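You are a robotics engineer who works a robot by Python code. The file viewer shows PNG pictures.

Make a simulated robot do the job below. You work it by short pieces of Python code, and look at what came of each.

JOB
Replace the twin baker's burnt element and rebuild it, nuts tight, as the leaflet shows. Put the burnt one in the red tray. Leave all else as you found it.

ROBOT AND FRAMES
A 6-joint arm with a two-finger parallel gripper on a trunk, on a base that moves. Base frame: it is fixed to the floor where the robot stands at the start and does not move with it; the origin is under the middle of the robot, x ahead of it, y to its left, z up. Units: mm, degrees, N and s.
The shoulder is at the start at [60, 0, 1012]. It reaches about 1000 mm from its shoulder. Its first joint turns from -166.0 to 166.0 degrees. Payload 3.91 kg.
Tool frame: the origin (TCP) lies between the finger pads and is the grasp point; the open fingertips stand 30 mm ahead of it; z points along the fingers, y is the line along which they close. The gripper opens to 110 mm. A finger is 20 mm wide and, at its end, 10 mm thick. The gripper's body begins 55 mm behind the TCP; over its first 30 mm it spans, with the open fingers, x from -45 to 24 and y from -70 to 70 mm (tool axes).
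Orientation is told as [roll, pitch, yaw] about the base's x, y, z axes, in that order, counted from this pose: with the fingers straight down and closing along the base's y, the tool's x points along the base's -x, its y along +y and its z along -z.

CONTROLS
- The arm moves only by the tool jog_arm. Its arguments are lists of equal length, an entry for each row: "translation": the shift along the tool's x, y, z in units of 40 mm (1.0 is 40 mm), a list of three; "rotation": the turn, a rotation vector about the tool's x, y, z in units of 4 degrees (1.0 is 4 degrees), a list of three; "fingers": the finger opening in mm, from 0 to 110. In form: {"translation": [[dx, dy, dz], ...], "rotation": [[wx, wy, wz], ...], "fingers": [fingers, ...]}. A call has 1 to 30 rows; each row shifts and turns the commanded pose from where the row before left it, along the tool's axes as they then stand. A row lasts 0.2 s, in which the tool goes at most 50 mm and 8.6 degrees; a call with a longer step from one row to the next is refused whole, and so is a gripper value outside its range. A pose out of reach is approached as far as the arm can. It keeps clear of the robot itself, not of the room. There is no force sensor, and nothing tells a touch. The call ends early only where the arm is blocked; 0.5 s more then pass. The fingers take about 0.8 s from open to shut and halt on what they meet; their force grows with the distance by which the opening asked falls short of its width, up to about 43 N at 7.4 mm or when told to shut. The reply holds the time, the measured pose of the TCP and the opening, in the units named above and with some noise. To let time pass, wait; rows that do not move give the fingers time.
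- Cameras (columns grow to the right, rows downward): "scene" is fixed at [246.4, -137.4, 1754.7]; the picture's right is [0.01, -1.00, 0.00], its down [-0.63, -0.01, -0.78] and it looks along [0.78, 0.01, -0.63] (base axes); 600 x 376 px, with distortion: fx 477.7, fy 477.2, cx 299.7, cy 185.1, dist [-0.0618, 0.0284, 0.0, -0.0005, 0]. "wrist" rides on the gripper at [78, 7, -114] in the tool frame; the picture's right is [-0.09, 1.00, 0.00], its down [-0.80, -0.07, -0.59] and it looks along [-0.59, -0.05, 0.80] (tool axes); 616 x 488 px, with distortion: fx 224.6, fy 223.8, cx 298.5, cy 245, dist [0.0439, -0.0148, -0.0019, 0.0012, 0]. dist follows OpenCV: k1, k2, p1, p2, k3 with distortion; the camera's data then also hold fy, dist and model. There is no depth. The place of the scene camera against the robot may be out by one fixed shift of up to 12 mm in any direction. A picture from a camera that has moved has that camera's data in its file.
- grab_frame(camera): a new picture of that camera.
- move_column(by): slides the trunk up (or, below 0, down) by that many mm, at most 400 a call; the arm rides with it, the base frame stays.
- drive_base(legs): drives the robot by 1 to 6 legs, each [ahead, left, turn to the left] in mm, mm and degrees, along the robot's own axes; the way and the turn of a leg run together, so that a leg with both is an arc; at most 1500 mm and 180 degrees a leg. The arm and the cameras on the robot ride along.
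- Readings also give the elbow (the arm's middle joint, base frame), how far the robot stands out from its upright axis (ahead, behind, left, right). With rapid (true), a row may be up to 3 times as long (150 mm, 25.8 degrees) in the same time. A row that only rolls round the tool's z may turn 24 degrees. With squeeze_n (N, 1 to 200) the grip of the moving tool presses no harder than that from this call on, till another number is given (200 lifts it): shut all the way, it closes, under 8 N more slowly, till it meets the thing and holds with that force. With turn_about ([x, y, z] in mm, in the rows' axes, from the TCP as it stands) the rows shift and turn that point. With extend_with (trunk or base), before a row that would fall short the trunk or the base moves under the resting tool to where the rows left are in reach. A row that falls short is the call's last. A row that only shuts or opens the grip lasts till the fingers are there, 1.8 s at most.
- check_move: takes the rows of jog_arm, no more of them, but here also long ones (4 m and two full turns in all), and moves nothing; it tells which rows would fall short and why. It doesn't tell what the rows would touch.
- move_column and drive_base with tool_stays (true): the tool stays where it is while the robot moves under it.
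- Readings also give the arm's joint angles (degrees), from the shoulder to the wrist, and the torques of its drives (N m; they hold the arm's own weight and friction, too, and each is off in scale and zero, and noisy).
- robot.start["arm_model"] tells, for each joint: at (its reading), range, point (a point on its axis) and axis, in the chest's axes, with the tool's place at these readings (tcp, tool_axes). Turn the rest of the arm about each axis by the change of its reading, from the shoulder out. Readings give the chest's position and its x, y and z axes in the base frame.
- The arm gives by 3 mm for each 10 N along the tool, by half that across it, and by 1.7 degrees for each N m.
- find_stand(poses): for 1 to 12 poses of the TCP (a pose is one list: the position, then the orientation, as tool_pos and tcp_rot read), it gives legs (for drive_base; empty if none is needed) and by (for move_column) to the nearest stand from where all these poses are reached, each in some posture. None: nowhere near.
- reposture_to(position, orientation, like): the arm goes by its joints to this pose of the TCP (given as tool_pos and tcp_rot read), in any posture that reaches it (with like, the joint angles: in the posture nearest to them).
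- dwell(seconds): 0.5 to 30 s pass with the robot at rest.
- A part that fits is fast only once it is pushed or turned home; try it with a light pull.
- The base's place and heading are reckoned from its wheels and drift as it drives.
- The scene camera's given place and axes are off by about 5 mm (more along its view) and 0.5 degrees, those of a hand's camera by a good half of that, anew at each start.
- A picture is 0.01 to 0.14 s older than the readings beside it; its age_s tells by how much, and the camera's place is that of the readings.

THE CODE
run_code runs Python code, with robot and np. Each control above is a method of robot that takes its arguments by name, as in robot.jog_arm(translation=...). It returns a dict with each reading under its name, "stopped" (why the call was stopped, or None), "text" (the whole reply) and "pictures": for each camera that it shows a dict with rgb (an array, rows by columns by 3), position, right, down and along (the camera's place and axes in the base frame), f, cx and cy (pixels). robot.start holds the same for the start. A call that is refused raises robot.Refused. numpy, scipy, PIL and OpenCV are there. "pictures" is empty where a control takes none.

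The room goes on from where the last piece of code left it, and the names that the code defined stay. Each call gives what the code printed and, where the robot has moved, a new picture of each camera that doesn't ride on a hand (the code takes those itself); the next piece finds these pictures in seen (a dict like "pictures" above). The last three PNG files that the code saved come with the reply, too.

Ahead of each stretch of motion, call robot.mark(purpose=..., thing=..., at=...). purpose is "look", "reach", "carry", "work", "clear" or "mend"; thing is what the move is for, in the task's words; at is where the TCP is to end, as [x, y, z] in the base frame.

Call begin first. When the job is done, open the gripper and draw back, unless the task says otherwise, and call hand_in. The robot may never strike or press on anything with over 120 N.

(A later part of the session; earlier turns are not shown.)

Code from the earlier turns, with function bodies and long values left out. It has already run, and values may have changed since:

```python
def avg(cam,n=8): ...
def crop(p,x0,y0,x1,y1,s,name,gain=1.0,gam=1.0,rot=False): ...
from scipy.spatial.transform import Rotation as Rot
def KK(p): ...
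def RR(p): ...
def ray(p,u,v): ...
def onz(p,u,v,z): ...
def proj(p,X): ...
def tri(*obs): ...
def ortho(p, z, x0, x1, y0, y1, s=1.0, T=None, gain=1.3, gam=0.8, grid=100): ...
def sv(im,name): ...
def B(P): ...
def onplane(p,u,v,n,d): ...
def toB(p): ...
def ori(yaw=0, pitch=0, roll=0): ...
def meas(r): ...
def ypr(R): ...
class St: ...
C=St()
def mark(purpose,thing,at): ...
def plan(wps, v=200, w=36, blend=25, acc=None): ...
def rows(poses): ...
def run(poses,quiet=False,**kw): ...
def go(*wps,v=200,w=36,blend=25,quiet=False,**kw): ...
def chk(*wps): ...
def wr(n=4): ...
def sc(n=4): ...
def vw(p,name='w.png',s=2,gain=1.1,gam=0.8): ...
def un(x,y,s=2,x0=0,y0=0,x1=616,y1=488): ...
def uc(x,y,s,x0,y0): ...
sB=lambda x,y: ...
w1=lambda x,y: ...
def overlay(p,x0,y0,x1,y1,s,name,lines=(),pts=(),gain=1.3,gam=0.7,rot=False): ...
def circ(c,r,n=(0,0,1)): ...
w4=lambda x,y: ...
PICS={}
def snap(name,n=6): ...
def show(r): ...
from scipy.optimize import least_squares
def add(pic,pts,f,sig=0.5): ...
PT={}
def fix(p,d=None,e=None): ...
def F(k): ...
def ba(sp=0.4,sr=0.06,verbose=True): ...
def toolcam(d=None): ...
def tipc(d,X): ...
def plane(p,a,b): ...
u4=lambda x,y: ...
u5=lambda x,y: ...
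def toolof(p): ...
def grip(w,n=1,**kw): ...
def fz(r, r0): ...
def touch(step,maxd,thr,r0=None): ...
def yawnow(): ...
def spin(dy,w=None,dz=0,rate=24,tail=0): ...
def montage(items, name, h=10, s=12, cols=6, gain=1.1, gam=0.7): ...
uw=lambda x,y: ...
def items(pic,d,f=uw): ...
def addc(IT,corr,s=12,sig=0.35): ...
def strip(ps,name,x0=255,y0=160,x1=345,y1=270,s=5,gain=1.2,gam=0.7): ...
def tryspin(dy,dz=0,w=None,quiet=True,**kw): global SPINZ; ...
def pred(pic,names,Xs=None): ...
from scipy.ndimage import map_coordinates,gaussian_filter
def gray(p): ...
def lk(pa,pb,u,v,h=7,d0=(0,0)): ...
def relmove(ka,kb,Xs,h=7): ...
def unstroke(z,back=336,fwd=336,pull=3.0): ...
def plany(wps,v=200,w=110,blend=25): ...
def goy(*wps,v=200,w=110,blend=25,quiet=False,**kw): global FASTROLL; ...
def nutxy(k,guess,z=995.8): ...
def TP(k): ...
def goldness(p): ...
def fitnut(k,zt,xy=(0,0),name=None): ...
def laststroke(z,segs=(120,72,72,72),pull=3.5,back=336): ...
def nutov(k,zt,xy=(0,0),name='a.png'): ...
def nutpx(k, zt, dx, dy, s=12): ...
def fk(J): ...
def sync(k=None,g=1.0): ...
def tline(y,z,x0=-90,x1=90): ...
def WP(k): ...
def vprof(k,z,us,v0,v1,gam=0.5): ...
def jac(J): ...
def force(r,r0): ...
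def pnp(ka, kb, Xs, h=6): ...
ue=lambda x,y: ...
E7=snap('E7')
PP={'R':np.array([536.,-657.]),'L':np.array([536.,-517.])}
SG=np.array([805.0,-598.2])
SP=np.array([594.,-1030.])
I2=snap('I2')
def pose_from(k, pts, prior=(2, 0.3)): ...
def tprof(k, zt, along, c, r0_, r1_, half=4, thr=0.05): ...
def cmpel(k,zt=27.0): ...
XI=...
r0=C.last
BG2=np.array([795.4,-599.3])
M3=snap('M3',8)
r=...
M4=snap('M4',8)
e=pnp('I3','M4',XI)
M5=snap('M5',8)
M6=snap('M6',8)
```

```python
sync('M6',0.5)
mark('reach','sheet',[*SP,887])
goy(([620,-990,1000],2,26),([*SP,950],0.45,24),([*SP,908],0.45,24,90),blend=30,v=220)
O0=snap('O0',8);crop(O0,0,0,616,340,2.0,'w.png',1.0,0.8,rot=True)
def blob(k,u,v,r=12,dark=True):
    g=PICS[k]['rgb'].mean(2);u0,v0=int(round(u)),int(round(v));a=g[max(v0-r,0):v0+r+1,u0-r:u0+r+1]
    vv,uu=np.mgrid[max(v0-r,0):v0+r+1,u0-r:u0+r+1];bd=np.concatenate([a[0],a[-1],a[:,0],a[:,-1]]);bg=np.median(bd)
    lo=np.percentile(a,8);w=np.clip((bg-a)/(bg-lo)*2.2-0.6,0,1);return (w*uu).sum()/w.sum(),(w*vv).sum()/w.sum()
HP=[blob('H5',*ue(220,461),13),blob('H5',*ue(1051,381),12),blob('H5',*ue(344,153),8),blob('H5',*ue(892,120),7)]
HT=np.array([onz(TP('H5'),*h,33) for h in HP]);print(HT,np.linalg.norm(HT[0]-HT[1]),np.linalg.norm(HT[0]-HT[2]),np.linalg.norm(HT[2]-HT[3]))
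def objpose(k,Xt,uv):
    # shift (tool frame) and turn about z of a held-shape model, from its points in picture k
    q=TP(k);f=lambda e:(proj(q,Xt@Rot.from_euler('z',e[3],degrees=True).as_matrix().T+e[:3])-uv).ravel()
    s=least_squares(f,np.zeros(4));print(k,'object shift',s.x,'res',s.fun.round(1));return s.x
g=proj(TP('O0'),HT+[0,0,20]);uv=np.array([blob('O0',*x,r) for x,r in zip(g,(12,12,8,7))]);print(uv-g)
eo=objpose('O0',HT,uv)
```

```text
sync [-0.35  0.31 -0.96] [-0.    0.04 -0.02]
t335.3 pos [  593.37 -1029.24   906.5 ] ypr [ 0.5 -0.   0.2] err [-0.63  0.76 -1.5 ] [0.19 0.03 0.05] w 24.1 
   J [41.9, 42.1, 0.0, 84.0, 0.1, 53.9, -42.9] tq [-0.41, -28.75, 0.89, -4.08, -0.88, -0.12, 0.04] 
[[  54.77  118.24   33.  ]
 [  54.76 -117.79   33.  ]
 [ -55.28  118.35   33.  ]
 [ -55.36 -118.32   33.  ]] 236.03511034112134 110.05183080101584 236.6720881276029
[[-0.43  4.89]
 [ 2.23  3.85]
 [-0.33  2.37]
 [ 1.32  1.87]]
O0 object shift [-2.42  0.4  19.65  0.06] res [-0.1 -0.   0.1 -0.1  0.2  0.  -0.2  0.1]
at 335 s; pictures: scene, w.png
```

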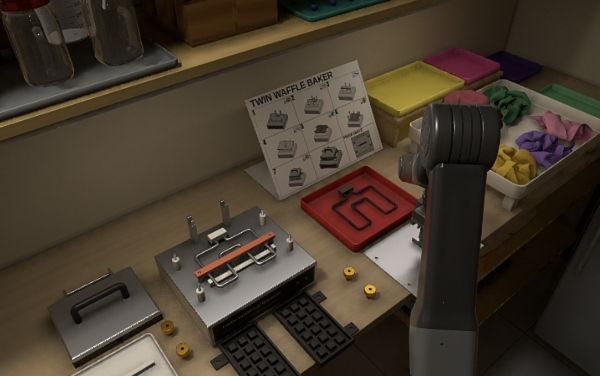

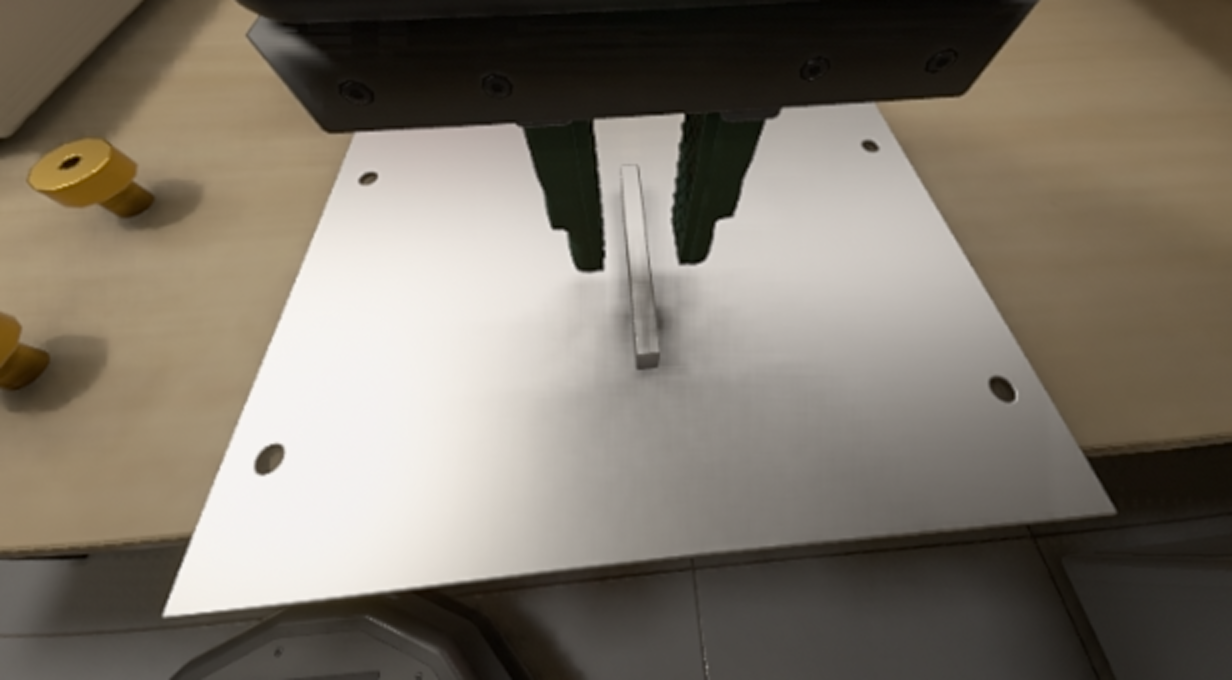

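```python
tg=C.p+C.R@eo[:3];r0=C.last
r=goy((tg+[0,0,8],None,20,50),(tg,None,20,35),blend=0);print(force(r,r0))
r=grip(0);print(force(r,r0))
O1=snap('O1',8);uv=np.array([blob('O1',*x,r) for x,r in zip(proj(TP('O1'),HT),(13,12,8,7))]);eh=objpose('O1',HT,uv)
mark('carry','sheet',[*SG,995.5])
goy((C.p+[0,0,20],None,0,60),([610,-1010,1020],None,0,170),([785,-620,1036],None,0,210),([*SG,1032],None,0,110),([*SG,1018],None,0,50),blend=25)
O2=snap('O2',8);crop(O2,0,0,616,340,2.0,'w.png',1.0,0.8,rot=True)
q=WP('H2')
XH=np.array([onz(q,*ue(*xy),z) for xy,z in[((1190,662),928),((1046,130),880),((1016,162),870),((150,411),860),((222,205),884),((136,100),872),((95,668),878),((930,104),854),((1060,30),915),((25,603),865)]])
e=pnp('H2','H3',XH);e=pnp('H2','O2',XH);print('real',C.p+e[:3],ypr(C.R)[0]+e[5],'ref',PICS['H2']['cmd'][0],ypr(PICS['H2']['cmd'][1]))
```

```text
t336.3 pos [  595.39 -1029.41   886.7 ] ypr [ 0.5 -0.   0.2] err [-1.04  0.16 -1.65] [0.19 0.03 0.05] w 19.6 
   J [41.7, 44.1, 0.0, 84.1, 0.1, 51.7, -42.6] tq [-1.14, -29.31, 1.18, -4.49, -0.83, -0.01, -0.05] 
[-0.33 -0.87 -1.75]
t337.1 pos [  595.22 -1029.79   887.5 ] ypr [ 0.5 -0.   0.3] err [-1.2  -0.21 -0.85] [0.29 0.03 0.05] w 7.5 
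   J [41.7, 44.1, 0.0, 84.2, 0.1, 51.8, -42.7] tq [-0.17, -29.02, 0.95, -4.47, -0.8, 0.0, -0.06] 
[ 0.04 -0.51 -0.88]
O1 object shift [ 0.45 -0.17  0.44  0.03] res [-0.1 -0.   0.  -0.   0.1  0.1 -0.1 -0. ]
t341.7 pos [ 806.88 -596.83 1018.1 ] ypr [ 0.5 -0.1  0.2] err [1.88 1.37 0.1 ] [0.19 0.13 0.05] w 7.5 
   J [-11.1, 37.0, 0.0, 71.2, 0.1, 71.7, 10.1] tq [-0.27, -32.08, 0.87, -7.85, -1.21, -0.13, -0.09] 
H3 dev from believed [ 0.48  0.13 -2.23  0.32 -0.21  0.05] rms 4.64 [0.24 0.12 0.22 0.79 0.6  0.17 0.26 0.54 0.3  0.24]
O2 dev from believed [ 1.5   1.33  1.7   0.13 -0.    0.05] rms 1.75 [0.16 0.12 0.09 1.38 0.17 0.15 0.2  0.55 0.23 0.24]
real [ 806.5  -596.87 1019.7 ] 0.49669996979257003 ref [ 805.  -598.2  995.5] [ 0.45 -0.    0.  ]
at 342 s; pictures: scene, w.png
```

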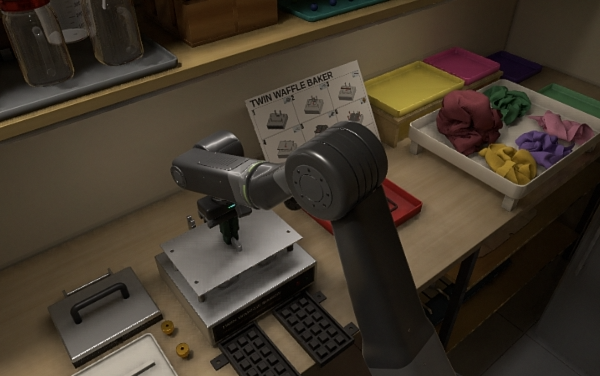

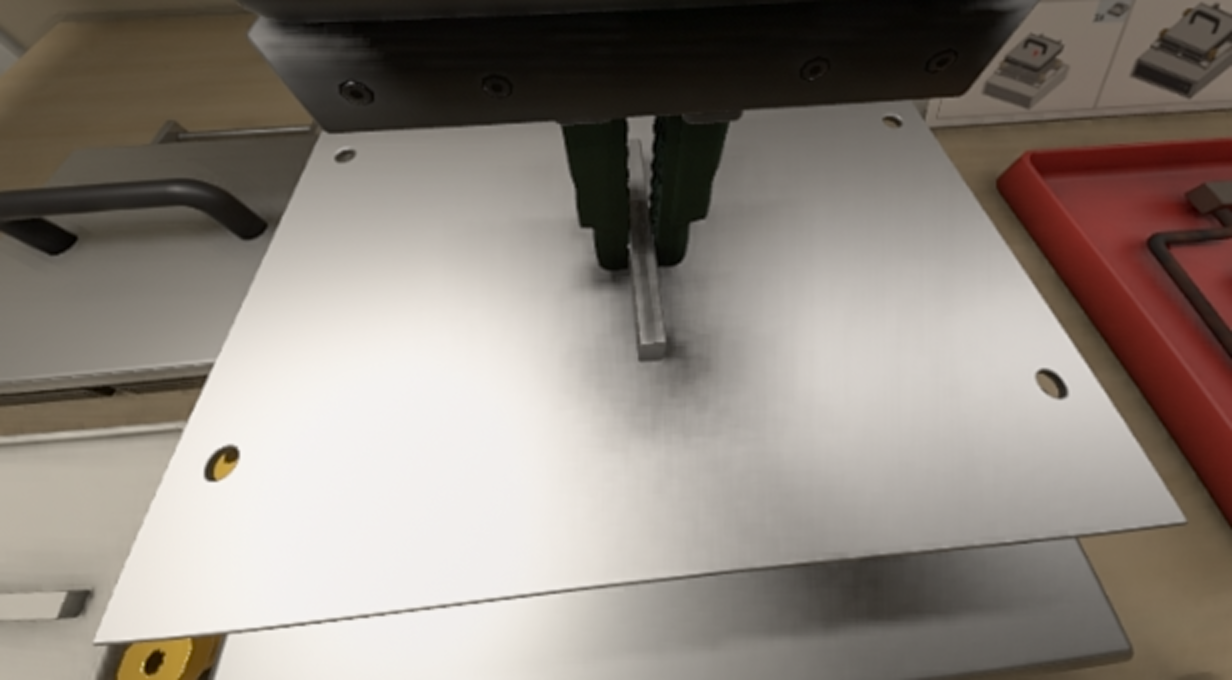

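```python
def pnp(ka,kb,Xs,h=7,maxres=0.5,rng=7,verbose=True):
    qa,qb=WP(ka),WP(kb);a=gaussian_filter(gray(PICS[ka]),0.7);b=gaussian_filter(gray(PICS[kb]),0.7)
    g=np.arange(-h,h+1);gu,gv=[x.ravel() for x in np.meshgrid(g,g)];keep=[];uvb=[];rs=[]
    for X_ in Xs:
        u,v=proj(qa,X_)[0];A=map_coordinates(a,[v+gv,u+gu],order=1,mode='nearest');A=(A-A.mean())/(A.std()+1e-6)
        c=proj(qb,X_)[0];du=proj(qb,onz(qa,u+1,v,X_[2]))[0]-c;dv=proj(qb,onz(qa,u,v+1,X_[2]))[0]-c
        if not(3<c[0]<612 and 3<c[1]<484): rs.append(9);continue
        P=c+np.outer(gu,du)+np.outer(gv,dv)
        def f(d):
            Bp=map_coordinates(b,[P[:,1]+d[1],P[:,0]+d[0]],order=1,mode='nearest');return (Bp-Bp.mean())/(Bp.std()+1e-6)-A
        best=min([(np.sum(f((i,j))**2),i,j) for i in range(-rng,rng+1) for j in range(-rng,rng+1)])
        s=least_squares(f,np.array(best[1:],float)+0.013,jac='3-point');e=np.sqrt(np.mean(s.fun**2));rs.append(e)
        if e<maxres: keep.append(X_);uvb.append(c+s.x)
    Xk=np.array(keep);uvb=np.array(uvb);p,R=PICS[kb]['cmd']
    def cam(e):
        Q=Rot.from_rotvec(np.radians(e[3:])).as_matrix();q=dict(qb);q['position']=p+e[:3]+Q@(qb['position']-p);q['right'],q['down'],q['along']=(Q@RR(qb)).T;return q
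    fn=lambda e:np.concatenate([((proj(cam(e),Xk)-uvb)/0.25).ravel(),e[3:]/0.25])
    s=least_squares(fn,np.zeros(6),loss='soft_l1');s=least_squares(fn,s.x,loss='cauchy',f_scale=1.5)
    if verbose: print(kb,'dev',s.x,'real',p+s.x[:3],'yaw %.2f'%(ypr(R)[0]+s.x[5]),'\n   match',np.round(rs,2),'\n   res',np.round(np.linalg.norm(s.fun[:-3].reshape(-1,2),axis=1)*0.25,1))
    return s.x
XH=np.array([onz(q,*ue(*xy),z) for xy,z in[((1190,662),928),((1046,130),880),((1016,162),870),((222,205),886),((18,215),886),((136,100),878),((95,668),878),((1060,30),900),((25,603),865),((1100,40),890)]]+[PT['leafBL']])
XH[7]=onplane(q,*ue(1048,22),np.array([-0.866,0,0.5]),np.array([-0.866,0,0.5])@PT['leafBL']);XH[9]=onplane(q,*ue(1185,62),np.array([-0.866,0,0.5]),np.array([-0.866,0,0.5])@PT['leafBL'])
e=pnp('H2','H3',XH);e=pnp('H2','H0',XH);e=pnp('H2','O2',XH)
print(onz(TP('H2'),*ue(182,458),20),onz(TP('H2'),*ue(1097,370),20),HT[:2])
```

```text
H3 dev [ 0.54  1.7  -1.67  0.04 -0.21  0.11] real [ 805.54 -596.5  1028.33] yaw 0.56 
   match [0.18 0.09 0.29 0.53 0.06 0.13 0.17 0.35 0.27 0.09 0.55] 
   res [0.1 0.6 2.  0.3 0.1 1.9 0.1 0.2 5.8]
H0 dev [ 0.55 -0.62 -0.26  0.02 -0.23 -0.05] real [ 805.05 -600.42 1019.74] yaw 0.45 
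   match [0.2  0.1  0.09 0.04 0.06 0.12 0.18 0.31 0.14 0.07 0.39] 
   res [ 0.1  0.3  1.3  0.   0.1  0.1  0.6  0.1  0.3  5.2 12.8]
O2 dev [ 1.23  1.6   1.5   0.   -0.1   0.09] real [ 806.23 -596.6  1019.5 ] yaw 0.54 
   match [0.14 0.11 0.09 0.08 0.06 0.11 0.17 0.25 0.2  0.07 0.56] 
   res [0.1 0.3 0.9 0.1 0.1 0.1 1.1 0.1 0.2 3.4]
[ 55.45 117.94  20.  ] [  55.17 -120.8    20.  ] [[  54.77  118.24   33.  ]
 [  54.76 -117.79   33.  ]]
at 342 s; pictures: none, as the robot has not moved
```

```python
S2_=np.array([803.5,-600.6]);r0=C.last
r=goy(([*S2_,1014],0.38,0,20),quiet=True);print(force(r,r0))
O3=snap('O3',8);e=pnp('H2','O3',XH)
S2_=S2_+np.clip(np.array([804.65,-599.1])-(C.p+e[:3])[:2],-1.5,1.5)*0.8;print(S2_)
for z in(1011,1008):
    r=run([(np.array([*S2_,z]),C.R,0)],quiet=True);f=force(r,r0);print(z,'dz %.1f'%(meas(r)[0][2]-z),f)
    if f[2]>4: break
O4=snap('O4',8);e=pnp('H2','O4',XH);crop(O4,0,0,616,340,2.0,'w.png',1.0,0.8,rot=True)
```

```text
[-0.14  0.56  0.19]
O3 dev [ 0.74  0.19  1.45  0.01 -0.04  0.11] real [ 804.24 -600.41 1015.45] yaw 0.49 
   match [0.17 0.1  0.08 0.05 0.06 0.09 0.19 0.31 0.13 0.05 0.28] 
   res [0.2 0.4 0.8 0.1 0.1 0.1 0.8 0.1 0.2 0.6 8.4]
[ 803.82 -599.55]
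1011 dz 0.4 [0.13 0.09 0.12]
1008 dz 0.1 [ 0.28  0.21 -0.07]
O4 dev [ 0.69  0.33  1.41  0.01 -0.06  0.14] real [ 804.51 -599.22 1009.41] yaw 0.52 
   match [0.11 0.05 0.07 0.04 0.04 0.07 0.18 0.16 0.16 0.04 0.39] 
   res [0.2 0.4 0.6 0.1 0.1 0.  0.8 0.1 0.3 0.9 6.6]
at 344 s; pictures: scene, w.png
```

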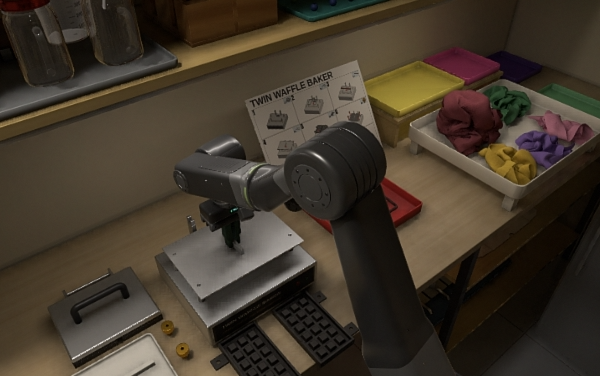

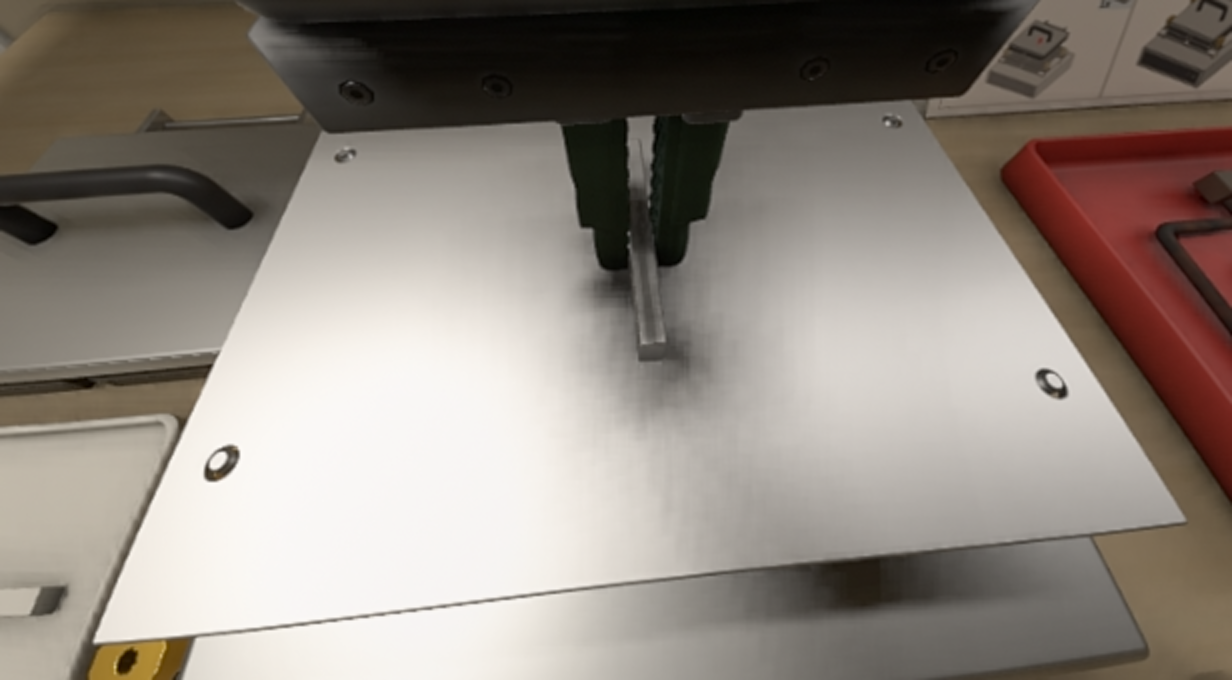

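```python
r=goy(([*S2_,996],None,0,25),quiet=True);print(force(r,r0))
for z in(994,992.5,991):
    r=run([(np.array([*S2_,z]),C.R,0)],quiet=True);f=force(r,r0);print(z,'dz %.1f'%(meas(r)[0][2]-z),f)
    if f[2]>5: break
O5=snap('O5',8);e=pnp('H2','O5',XH)
mark('clear','sheet',[*S2_,1030])
grip(24,quiet=True)
O6=snap('O6',8);crop(O6,0,0,616,340,2.0,'w.png',1.0,0.8,rot=True)
```

```text
[ 0.29  0.07 -1.26]
994 dz 1.5 [-0.03  0.68  2.65]
992.5 dz 1.9 [1.25 1.17 5.32]
O5 dev [ 0.42  0.66  3.48  0.06 -0.04  0.15] real [ 804.24 -598.89  995.98] yaw 0.53 
   match [0.07 0.05 0.05 0.05 0.04 0.05 0.16 0.05 0.09 0.02 0.04] 
   res [0.1 0.2 0.1 0.  0.1 0.1 0.3 0.1 0.  3.2 0.1]
at 346 s; pictures: scene, w.png
```

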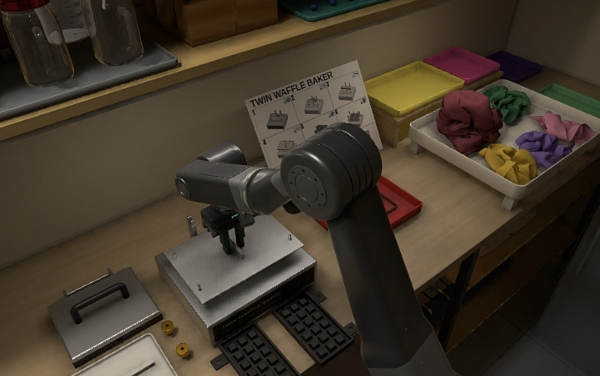

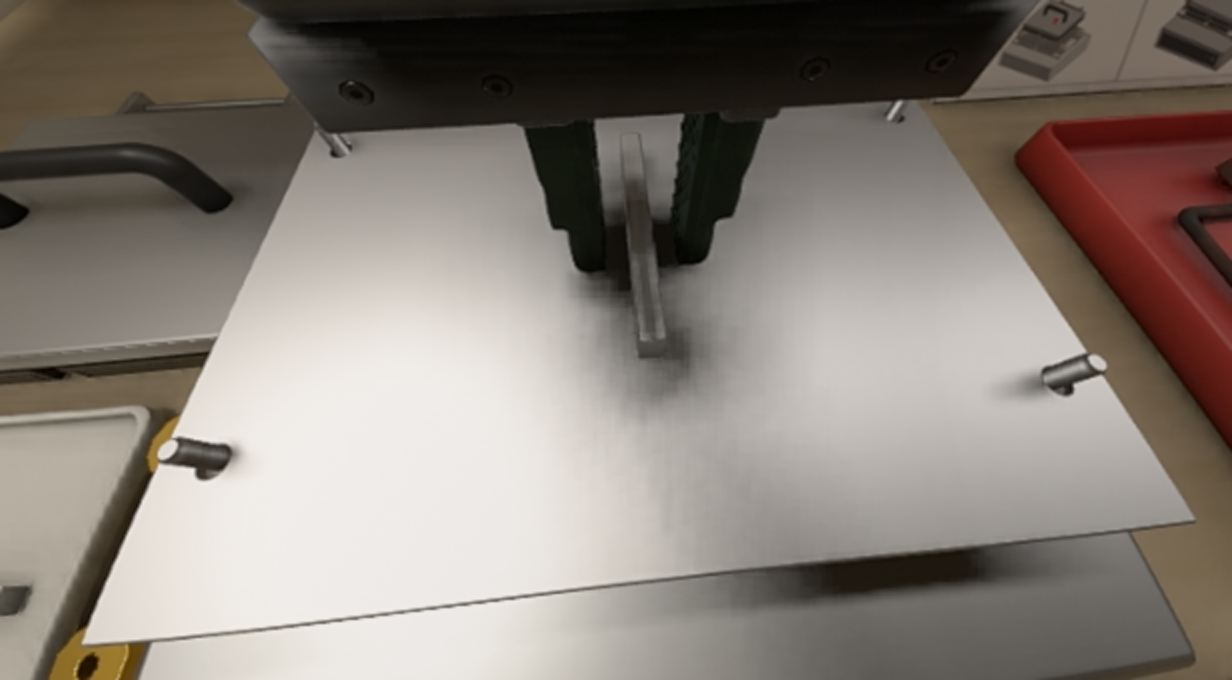

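```python
C.p=C.p+np.array([0.4,0.5,1.0])
mark('reach','left plate',[*PP['L'],887])
goy(([804,-599,1015],None,24,100),([770,-585,1040],None,40),([560,-522,1000],0.3,104),([534,-517,940],0.3,104),([534,-517,906],0.3,104,90),blend=25,v=220)
P0=snap('P0',8);crop(P0,0,0,616,340,2.0,'w.png',1.2,0.7,rot=True)
# plate features in the tool frame, from the first grip
def plate_pts(k):
    return np.array([onz(TP(k),*ue(*xy),z) for xy,z in[((506,318),19),((784,296),19),((548,246),22),((735,232),22),((547,211),22),((725,204),22),((612,208),22),((660,207),22),((549,165),22),((712,158),22),((615,245),22),((668,240),22)]])
def toworld(k,Xt): p,R=PICS[k]['cmd'];return Xt@R.T+p
XPL=toworld('G4',plate_pts('G4'))
e=pnp('G4','G5',XPL,h=6);e=pnp('G4','P0',XPL,h=6);print(PICS['G4']['cmd'][0])
```

```text
t348.7 pos [ 532.8  -517.45  906.  ] ypr [ 0.5 -0.3  0.1] err [-1.2  -0.45  0.  ] [0.09 0.33 0.2 ] w 103.8 
   J [-35.7, 22.2, 0.0, 120.8, 0.4, 37.1, 34.4] tq [0.26, -15.34, 0.8, -2.1, -0.54, 0.01, -0.13] 
G5 dev [-0.02 -0.21 -1.11  0.   -0.12 -0.14] real [ 534.98 -517.21  885.39] yaw 0.16 
   match [0.08 0.2  0.2  0.1  0.06 0.04 0.05 0.05 0.04 0.03 0.09 0.09] 
   res [0.1 0.2 0.2 0.1 0.  0.1 0.1 0.1 0.1 0.1 0.1 0.1]
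P0 dev [-1.72 -1.97 -0.09  0.09 -0.11 -0.04] real [ 532.28 -518.97  905.91] yaw 0.26 
   match [0.16 0.38 0.47 0.18 0.2  0.13 0.17 0.15 0.07 0.16 0.11 0.14] 
   res [0.  0.1 1.1 0.5 0.5 0.1 0.3 0.2 0.1 0.3 0.3 0.3]
[ 535.  -517.   886.5]
at 349 s; pictures: scene, w.png
```

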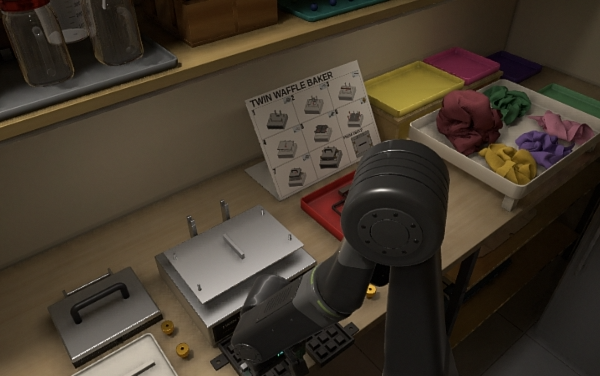

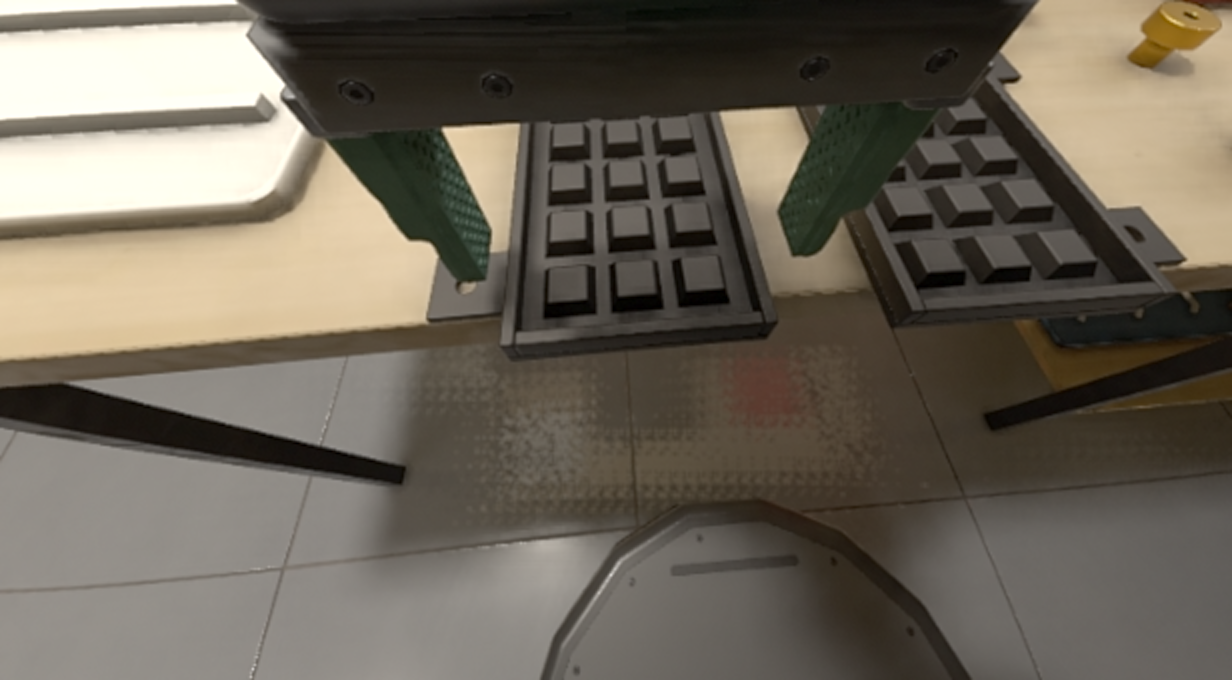

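```python
tg=C.p+np.array([1.2,2.0,-19.4]);r0=C.last
r=goy((tg+[0,0,9],None,102,50),(tg,None,102,35),blend=0);print(force(r,r0))
r=grip(0);print(force(r,r0))
mark('carry','left plate',[750.5,-546.5,998])
goy((C.p+[0,0,15],None,0,50),([536,-517,990],None,0,150),([556,-520,1032],None,0,150),([740,-545,1032],None,0,180),([750.5,-546.5,1020],None,0,60),blend=20)
P1=snap('P1',8);crop(P1,0,0,616,340,2.0,'w.png',1.2,0.7,rot=True)
def inhand(ref,k,Xt):
    # how the held thing sits in the hand in k, against ref (tool frame shift)
    PICS['_a']=dict(PICS[ref],cmd=(np.zeros(3),np.eye(3)));PICS['_b']=dict(PICS[k],cmd=(np.zeros(3),np.eye(3)))
    e=pnp('_a','_b',Xt,h=6,verbose=False);print('in hand',k,'shift',-e[:3],'turn',-e[3:]);return -e
ih=inhand('G3','P1',plate_pts('G3'))
q=WP('G3')
XG=np.array([onz(q,*ue(*xy),z) for xy,z in[((1134,446),928),((414,520),928),((1061,243),977),((1038,104),880),((336,320),860),((344,484),878),((379,335),878),((195,177),883),((62,293),881),((252,455),862),((958,477),895)]])
e=pnp('G3','G2',XG);eG2=e;e=pnp('G3','P1',XG)
```

```text
t349.9 pos [ 533.89 -515.39  886.8 ] ypr [ 0.4 -0.2  0.2] err [-1.31 -0.39  0.2 ] [0.19 0.23 0.1 ] w 102.1 
   J [-35.9, 25.6, 0.0, 121.3, 0.4, 33.3, 34.6] tq [-0.8, -15.26, 0.84, -1.88, -0.53, -0.12, -0.09] 
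[ 0.06 -0.84  0.44]
t351.5 pos [ 533.71 -515.13  886.9 ] ypr [ 0.6 -0.5  0. ] err [-1.49 -0.13  0.3 ] [-0.02  0.53  0.3 ] w 93.6 
   J [-35.9, 25.6, 0.0, 121.1, 0.6, 33.7, 34.5] tq [-0.74, -13.83, 0.92, -2.25, -0.06, -0.23, -0.32] 
[ 0.75 -3.04  4.82]
t355.1 pos [ 750.94 -546.4  1020.2 ] ypr [ 0.4 -0.1 -0. ] err [0.44 0.1  0.2 ] [-0.01  0.13  0.1 ] w 93.6 
   J [-17.9, 31.4, 0.0, 80.3, 0.1, 68.3, 17.0] tq [-0.35, -28.08, 0.85, -7.82, -1.33, -0.32, -0.08] 
in hand P1 shift [-1.39  0.02  0.96] turn [-0.02 -0.28 -0.08]
G2 dev [ 1.21  0.43  1.82  0.01 -0.05  0.  ] real [ 753.21 -546.07  999.82] yaw 0.30 
   match [0.09 0.18 0.82 0.16 0.12 0.06 0.08 0.03 0.29 0.19 0.39] 
   res [0.2 0.2 0.4 0.2 0.1 0.1 0.1 0.7 0.2 2.7]
P1 dev [ 2.15 -0.32  0.77  0.15  0.07  0.08] real [ 752.65 -546.82 1020.77] yaw 0.38 
   match [0.04 0.06 0.29 0.08 0.12 0.04 0.04 0.03 0.15 0.1  0.16] 
   res [0.3 0.1 0.1 0.  0.1 0.1 0.1 0.2 0.2 0.1 0.4]
at 355 s; pictures: scene, w.png
```

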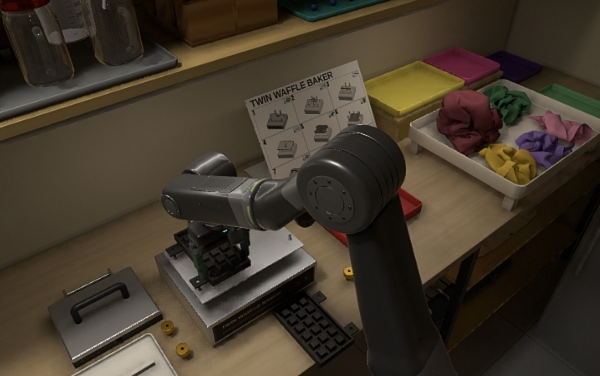

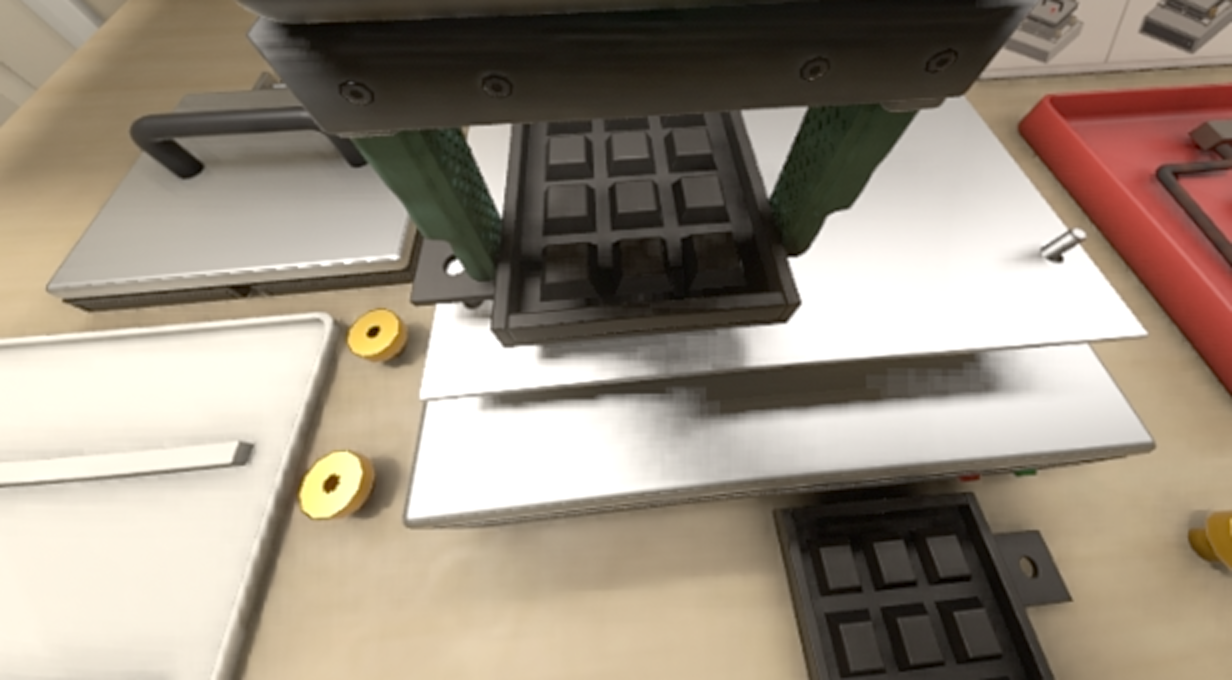

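```python
def seat(xy,zs,r0,thr=4):
    for z in zs:
        r=run([(np.array([*xy,z]),C.R,C.w)],quiet=True);f=force(r,r0);print(z,'dz %.1f'%(meas(r)[0][2]-z),f)
        if f[2]>thr: return True
    return False
L2_=np.array([749.7,-545.75]);r0=C.last
hit=seat(L2_,(1016,1013,1010),r0)
P2=snap('P2',8);e=pnp('G3','P2',XG);crop(P2,60,60,560,300,2.5,'w.png',1.4,0.7,rot=True);inhand('P1','P2',plate_pts('G3'))
```

```text
1016 dz -2.1 [ 0.47 -0.28 -0.11]
1013 dz -1.1 [ 0.23 -0.07 -0.33]
1010 dz -1.0 [ 0.47 -0.04 -0.4 ]
P2 dev [2.12 0.03 0.13 0.17 0.09 0.11] real [ 751.82 -545.72 1010.13] yaw 0.41 
   match [0.06 0.12 0.64 0.06 0.08 0.04 0.05 0.05 0.18 0.13 0.25] 
   res [0.2 0.1 0.1 0.1 0.1 0.  0.2 0.3 0.2 2.3]
in hand P2 shift [ 0.01  0.   -0.02] turn [ 0.01  0.01 -0.02]
at 357 s; pictures: scene, w.png
```

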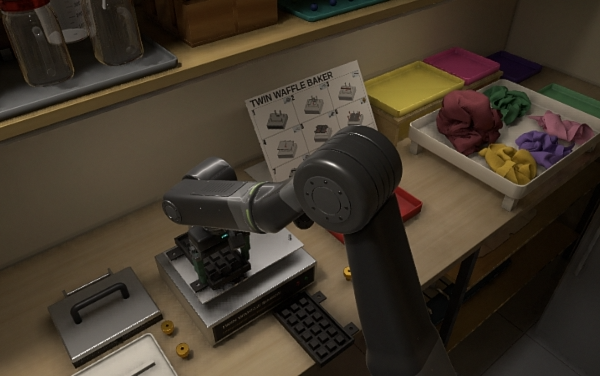

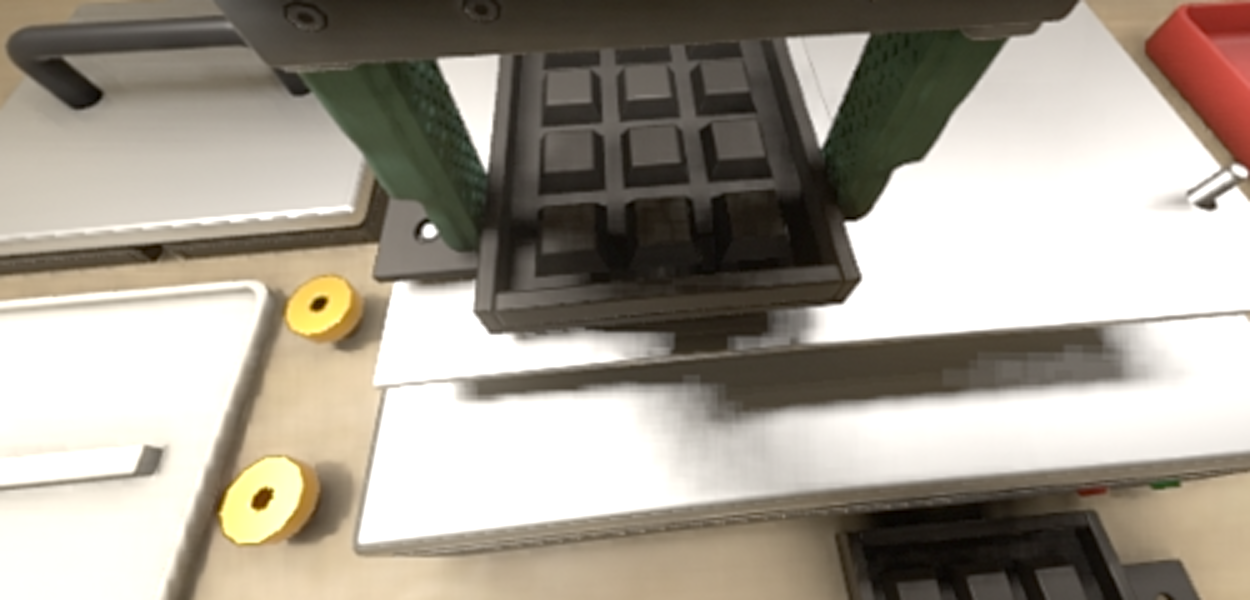

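```python
goy(([*L2_,1003],None,0,25),quiet=True);print(force(C.last,r0))
seat(L2_,(1001,999.5,998),r0,4.5)
P3=snap('P3',8);e=pnp('G3','P3',XG);inhand('P1','P3',plate_pts('G3'))
assert abs(C.p[2]+e[2]-1000.8)<1.5
mark('clear','left plate',[*L2_,1030])
grip(98,quiet=True)
P4=snap('P4',6)
mark('reach','right plate',[*PP['R'],887])
goy(([*L2_,1018],None,98,60),([735,-555,1038],None,98),([560,-650,1000],0.45,104),([535,-657,940],0.45,104),([535,-657,906],0.45,104,90),blend=20,v=220)
Q0=snap('Q0',8);crop(Q0,0,0,616,340,2.0,'w.png',1.2,0.7,rot=True)
XPR=toworld('E9',plate_pts('E9'))
e=pnp('E9','E10',XPR,h=6);e=pnp('E9','Q0',XPR,h=6);print(PICS['E9']['cmd'][0]);inhand('E7','E9',plate_pts('E7'))
S8=sc(6);crop(S8,150,190,320,320,7,'a.png',1.6,0.65)
```

```text
[ 0.8  -0.24 -1.16]
1001 dz -2.3 [0.3  0.12 0.37]
999.5 dz 0.0 [ 0.86 -0.56  2.01]
998 dz 1.4 [ 1.35 -0.83  6.51]
P3 dev [1.03 0.26 2.98 0.08 0.15 0.1 ] real [ 750.73 -545.49 1000.98] yaw 0.40 
   match [0.08 0.2  0.81 0.16 0.15 0.06 0.07 0.03 0.24 0.15 0.39] 
   res [0.2 0.2 0.4 0.1 0.1 0.2 0.2 0.5 0.1 4.8]
in hand P3 shift [ 0.13 -0.01 -0.25] turn [ 0.05 -0.01 -0.02]
t362.2 pos [ 534.61 -657.87  904.3 ] ypr [ 0.4 -0.2  0.1] err [-0.39 -0.87 -1.7 ] [ 0.09  0.23 -0.05] w 103.6 
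   J [-9.1, 20.4, 0.0, 124.1, 0.2, 35.5, 8.0] tq [-0.12, -13.74, 0.91, -1.58, -0.52, 0.03, -0.08] 
E10 dev [ 0.43  0.14 -1.25 -0.01 -0.05 -0.02] real [ 536.43 -656.86  883.75] yaw 0.43 
   match [0.06 0.1  0.15 0.11 0.05 0.06 0.05 0.05 0.03 0.06 0.11 0.11] 
   res [0.1 0.1 0.1 0.1 0.  0.1 0.  0.1 0.  0.1 0.1 0.1]
Q0 dev [-1.   -1.88 -3.27  0.06 -0.01  0.11] real [ 534.   -658.88  902.73] yaw 0.56 
   match [0.13 0.22 0.37 0.11 0.1  0.12 0.16 0.11 0.07 0.19 0.22 0.13] 
   res [0.1 0.4 0.8 0.4 0.3 0.1 0.2 0.3 0.1 0.2 0.5 0.4]
[ 536. -657.  885.]
in hand E9 shift [-0.2   0.08 -0.15] turn [ 0.07 -0.2   0.01]
at 362 s; pictures: scene, w.png, a.png
```

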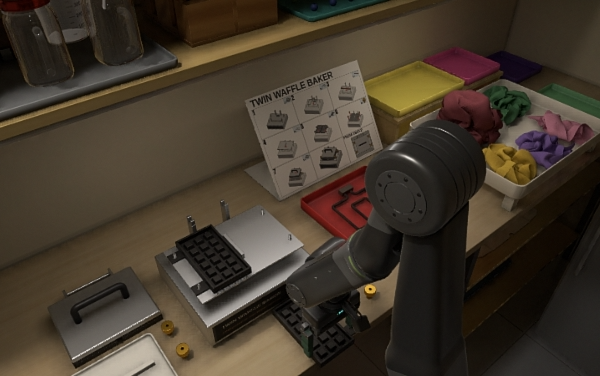

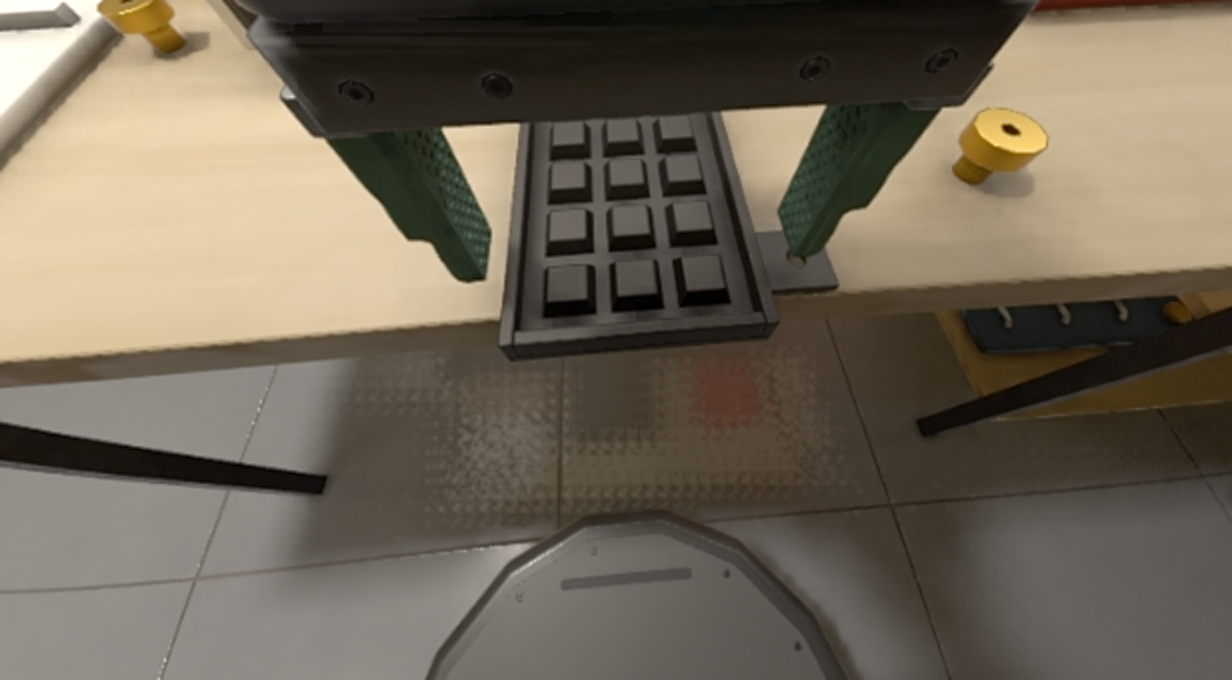

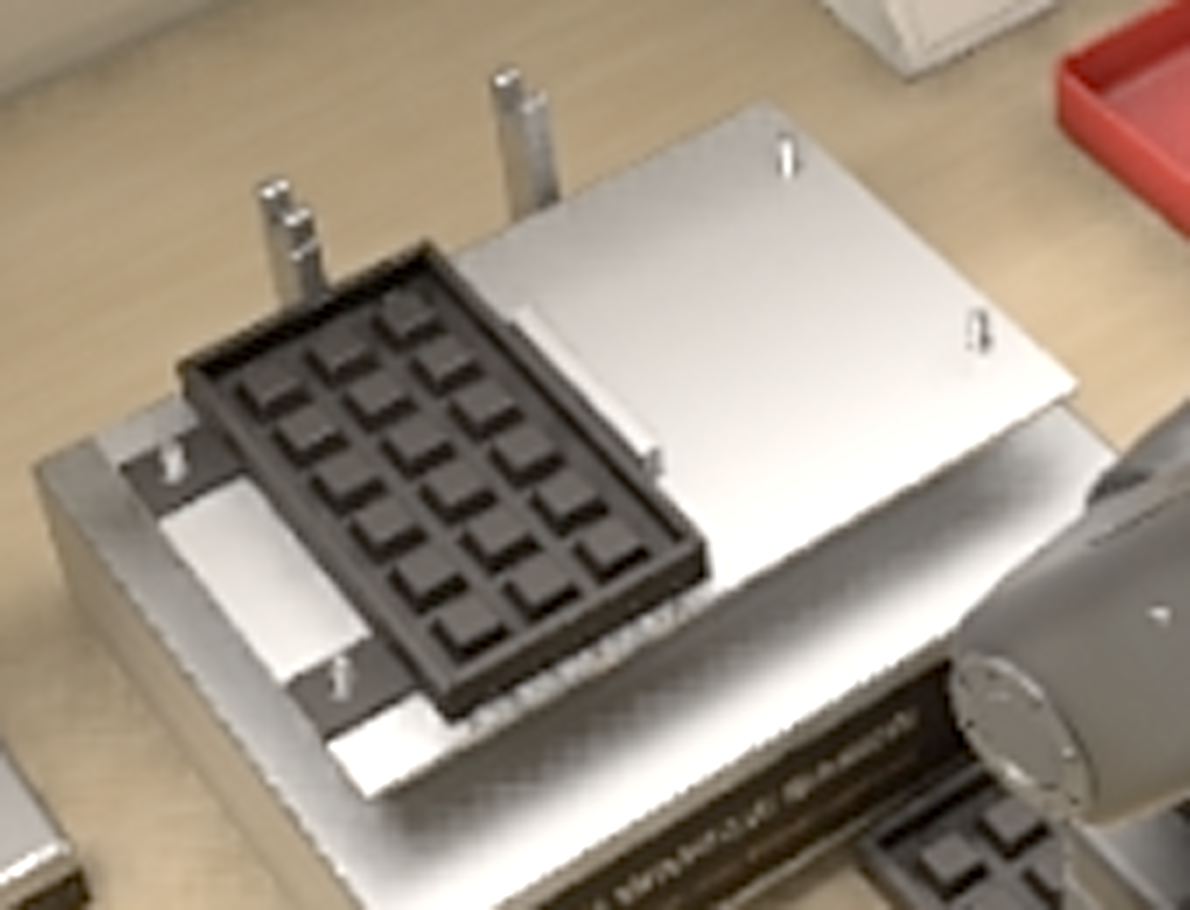

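```python
tg=C.p+np.array([0.7,1.9,-17.7]);r0=C.last
r=goy((tg+[0,0,9],0.3,102,50),(tg,None,102,35),blend=0);print(force(r,r0))
r=grip(0);print(force(r,r0))
mark('carry','right plate',[750.5,-653.5,999])
goy((C.p+[0,0,15],None,0,50),([536,-656,990],None,0,150),([556,-655,1034],None,0,150),([738,-654,1034],None,0,180),([750,-653.5,1021],None,0,60),blend=20)
Q1=snap('Q1',8);crop(Q1,0,0,616,340,2.0,'w.png',1.2,0.7,rot=True)
ih=inhand('E7','Q1',plate_pts('E7'))
q=WP('E7');u7=lambda x,y:un(x,y,2.5,60,60,560,300)
crop(E7,0,0,616,340,2.0,'a.png',1.2,0.7,rot=True)
```

```text
t364.3 pos [ 536.61 -656.26  887.2 ] ypr [ 0.4 -0.2  0.1] err [ 0.91 -1.16 -1.1 ] [0.09 0.23 0.1 ] w 102.6 
   J [-9.5, 23.7, 0.0, 124.7, 0.2, 31.8, 8.4] tq [-0.81, -14.22, 0.85, -1.65, -0.59, -0.1, -0.05] 
[-0.36 -0.43 -1.25]
t365.5 pos [ 536.15 -656.04  886.8 ] ypr [ 0.4 -0.3  0. ] err [ 0.45 -0.94 -1.5 ] [-0.01  0.33  0.1 ] w 93.5 
   J [-9.6, 23.7, 0.0, 124.8, 0.2, 31.7, 8.6] tq [-0.16, -16.12, 0.84, -1.17, -0.9, -0.36, 0.14] 
[-1.02  1.3  -3.67]
t368.8 pos [ 749.7  -654.13 1019.6 ] ypr [ 0.5 -0.4  0.1] err [-0.3  -0.63 -1.4 ] [0.08 0.43 0.2 ] w 93.5 
   J [-5.7, 30.4, 0.0, 81.9, 0.1, 68.0, 4.9] tq [-0.62, -27.45, 0.74, -7.83, -1.29, -0.17, -0.08] 
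in hand Q1 shift [-0.21 -0.    0.57] turn [-0.   -0.12  0.2 ]
at 369 s; pictures: scene, w.png, a.png
```

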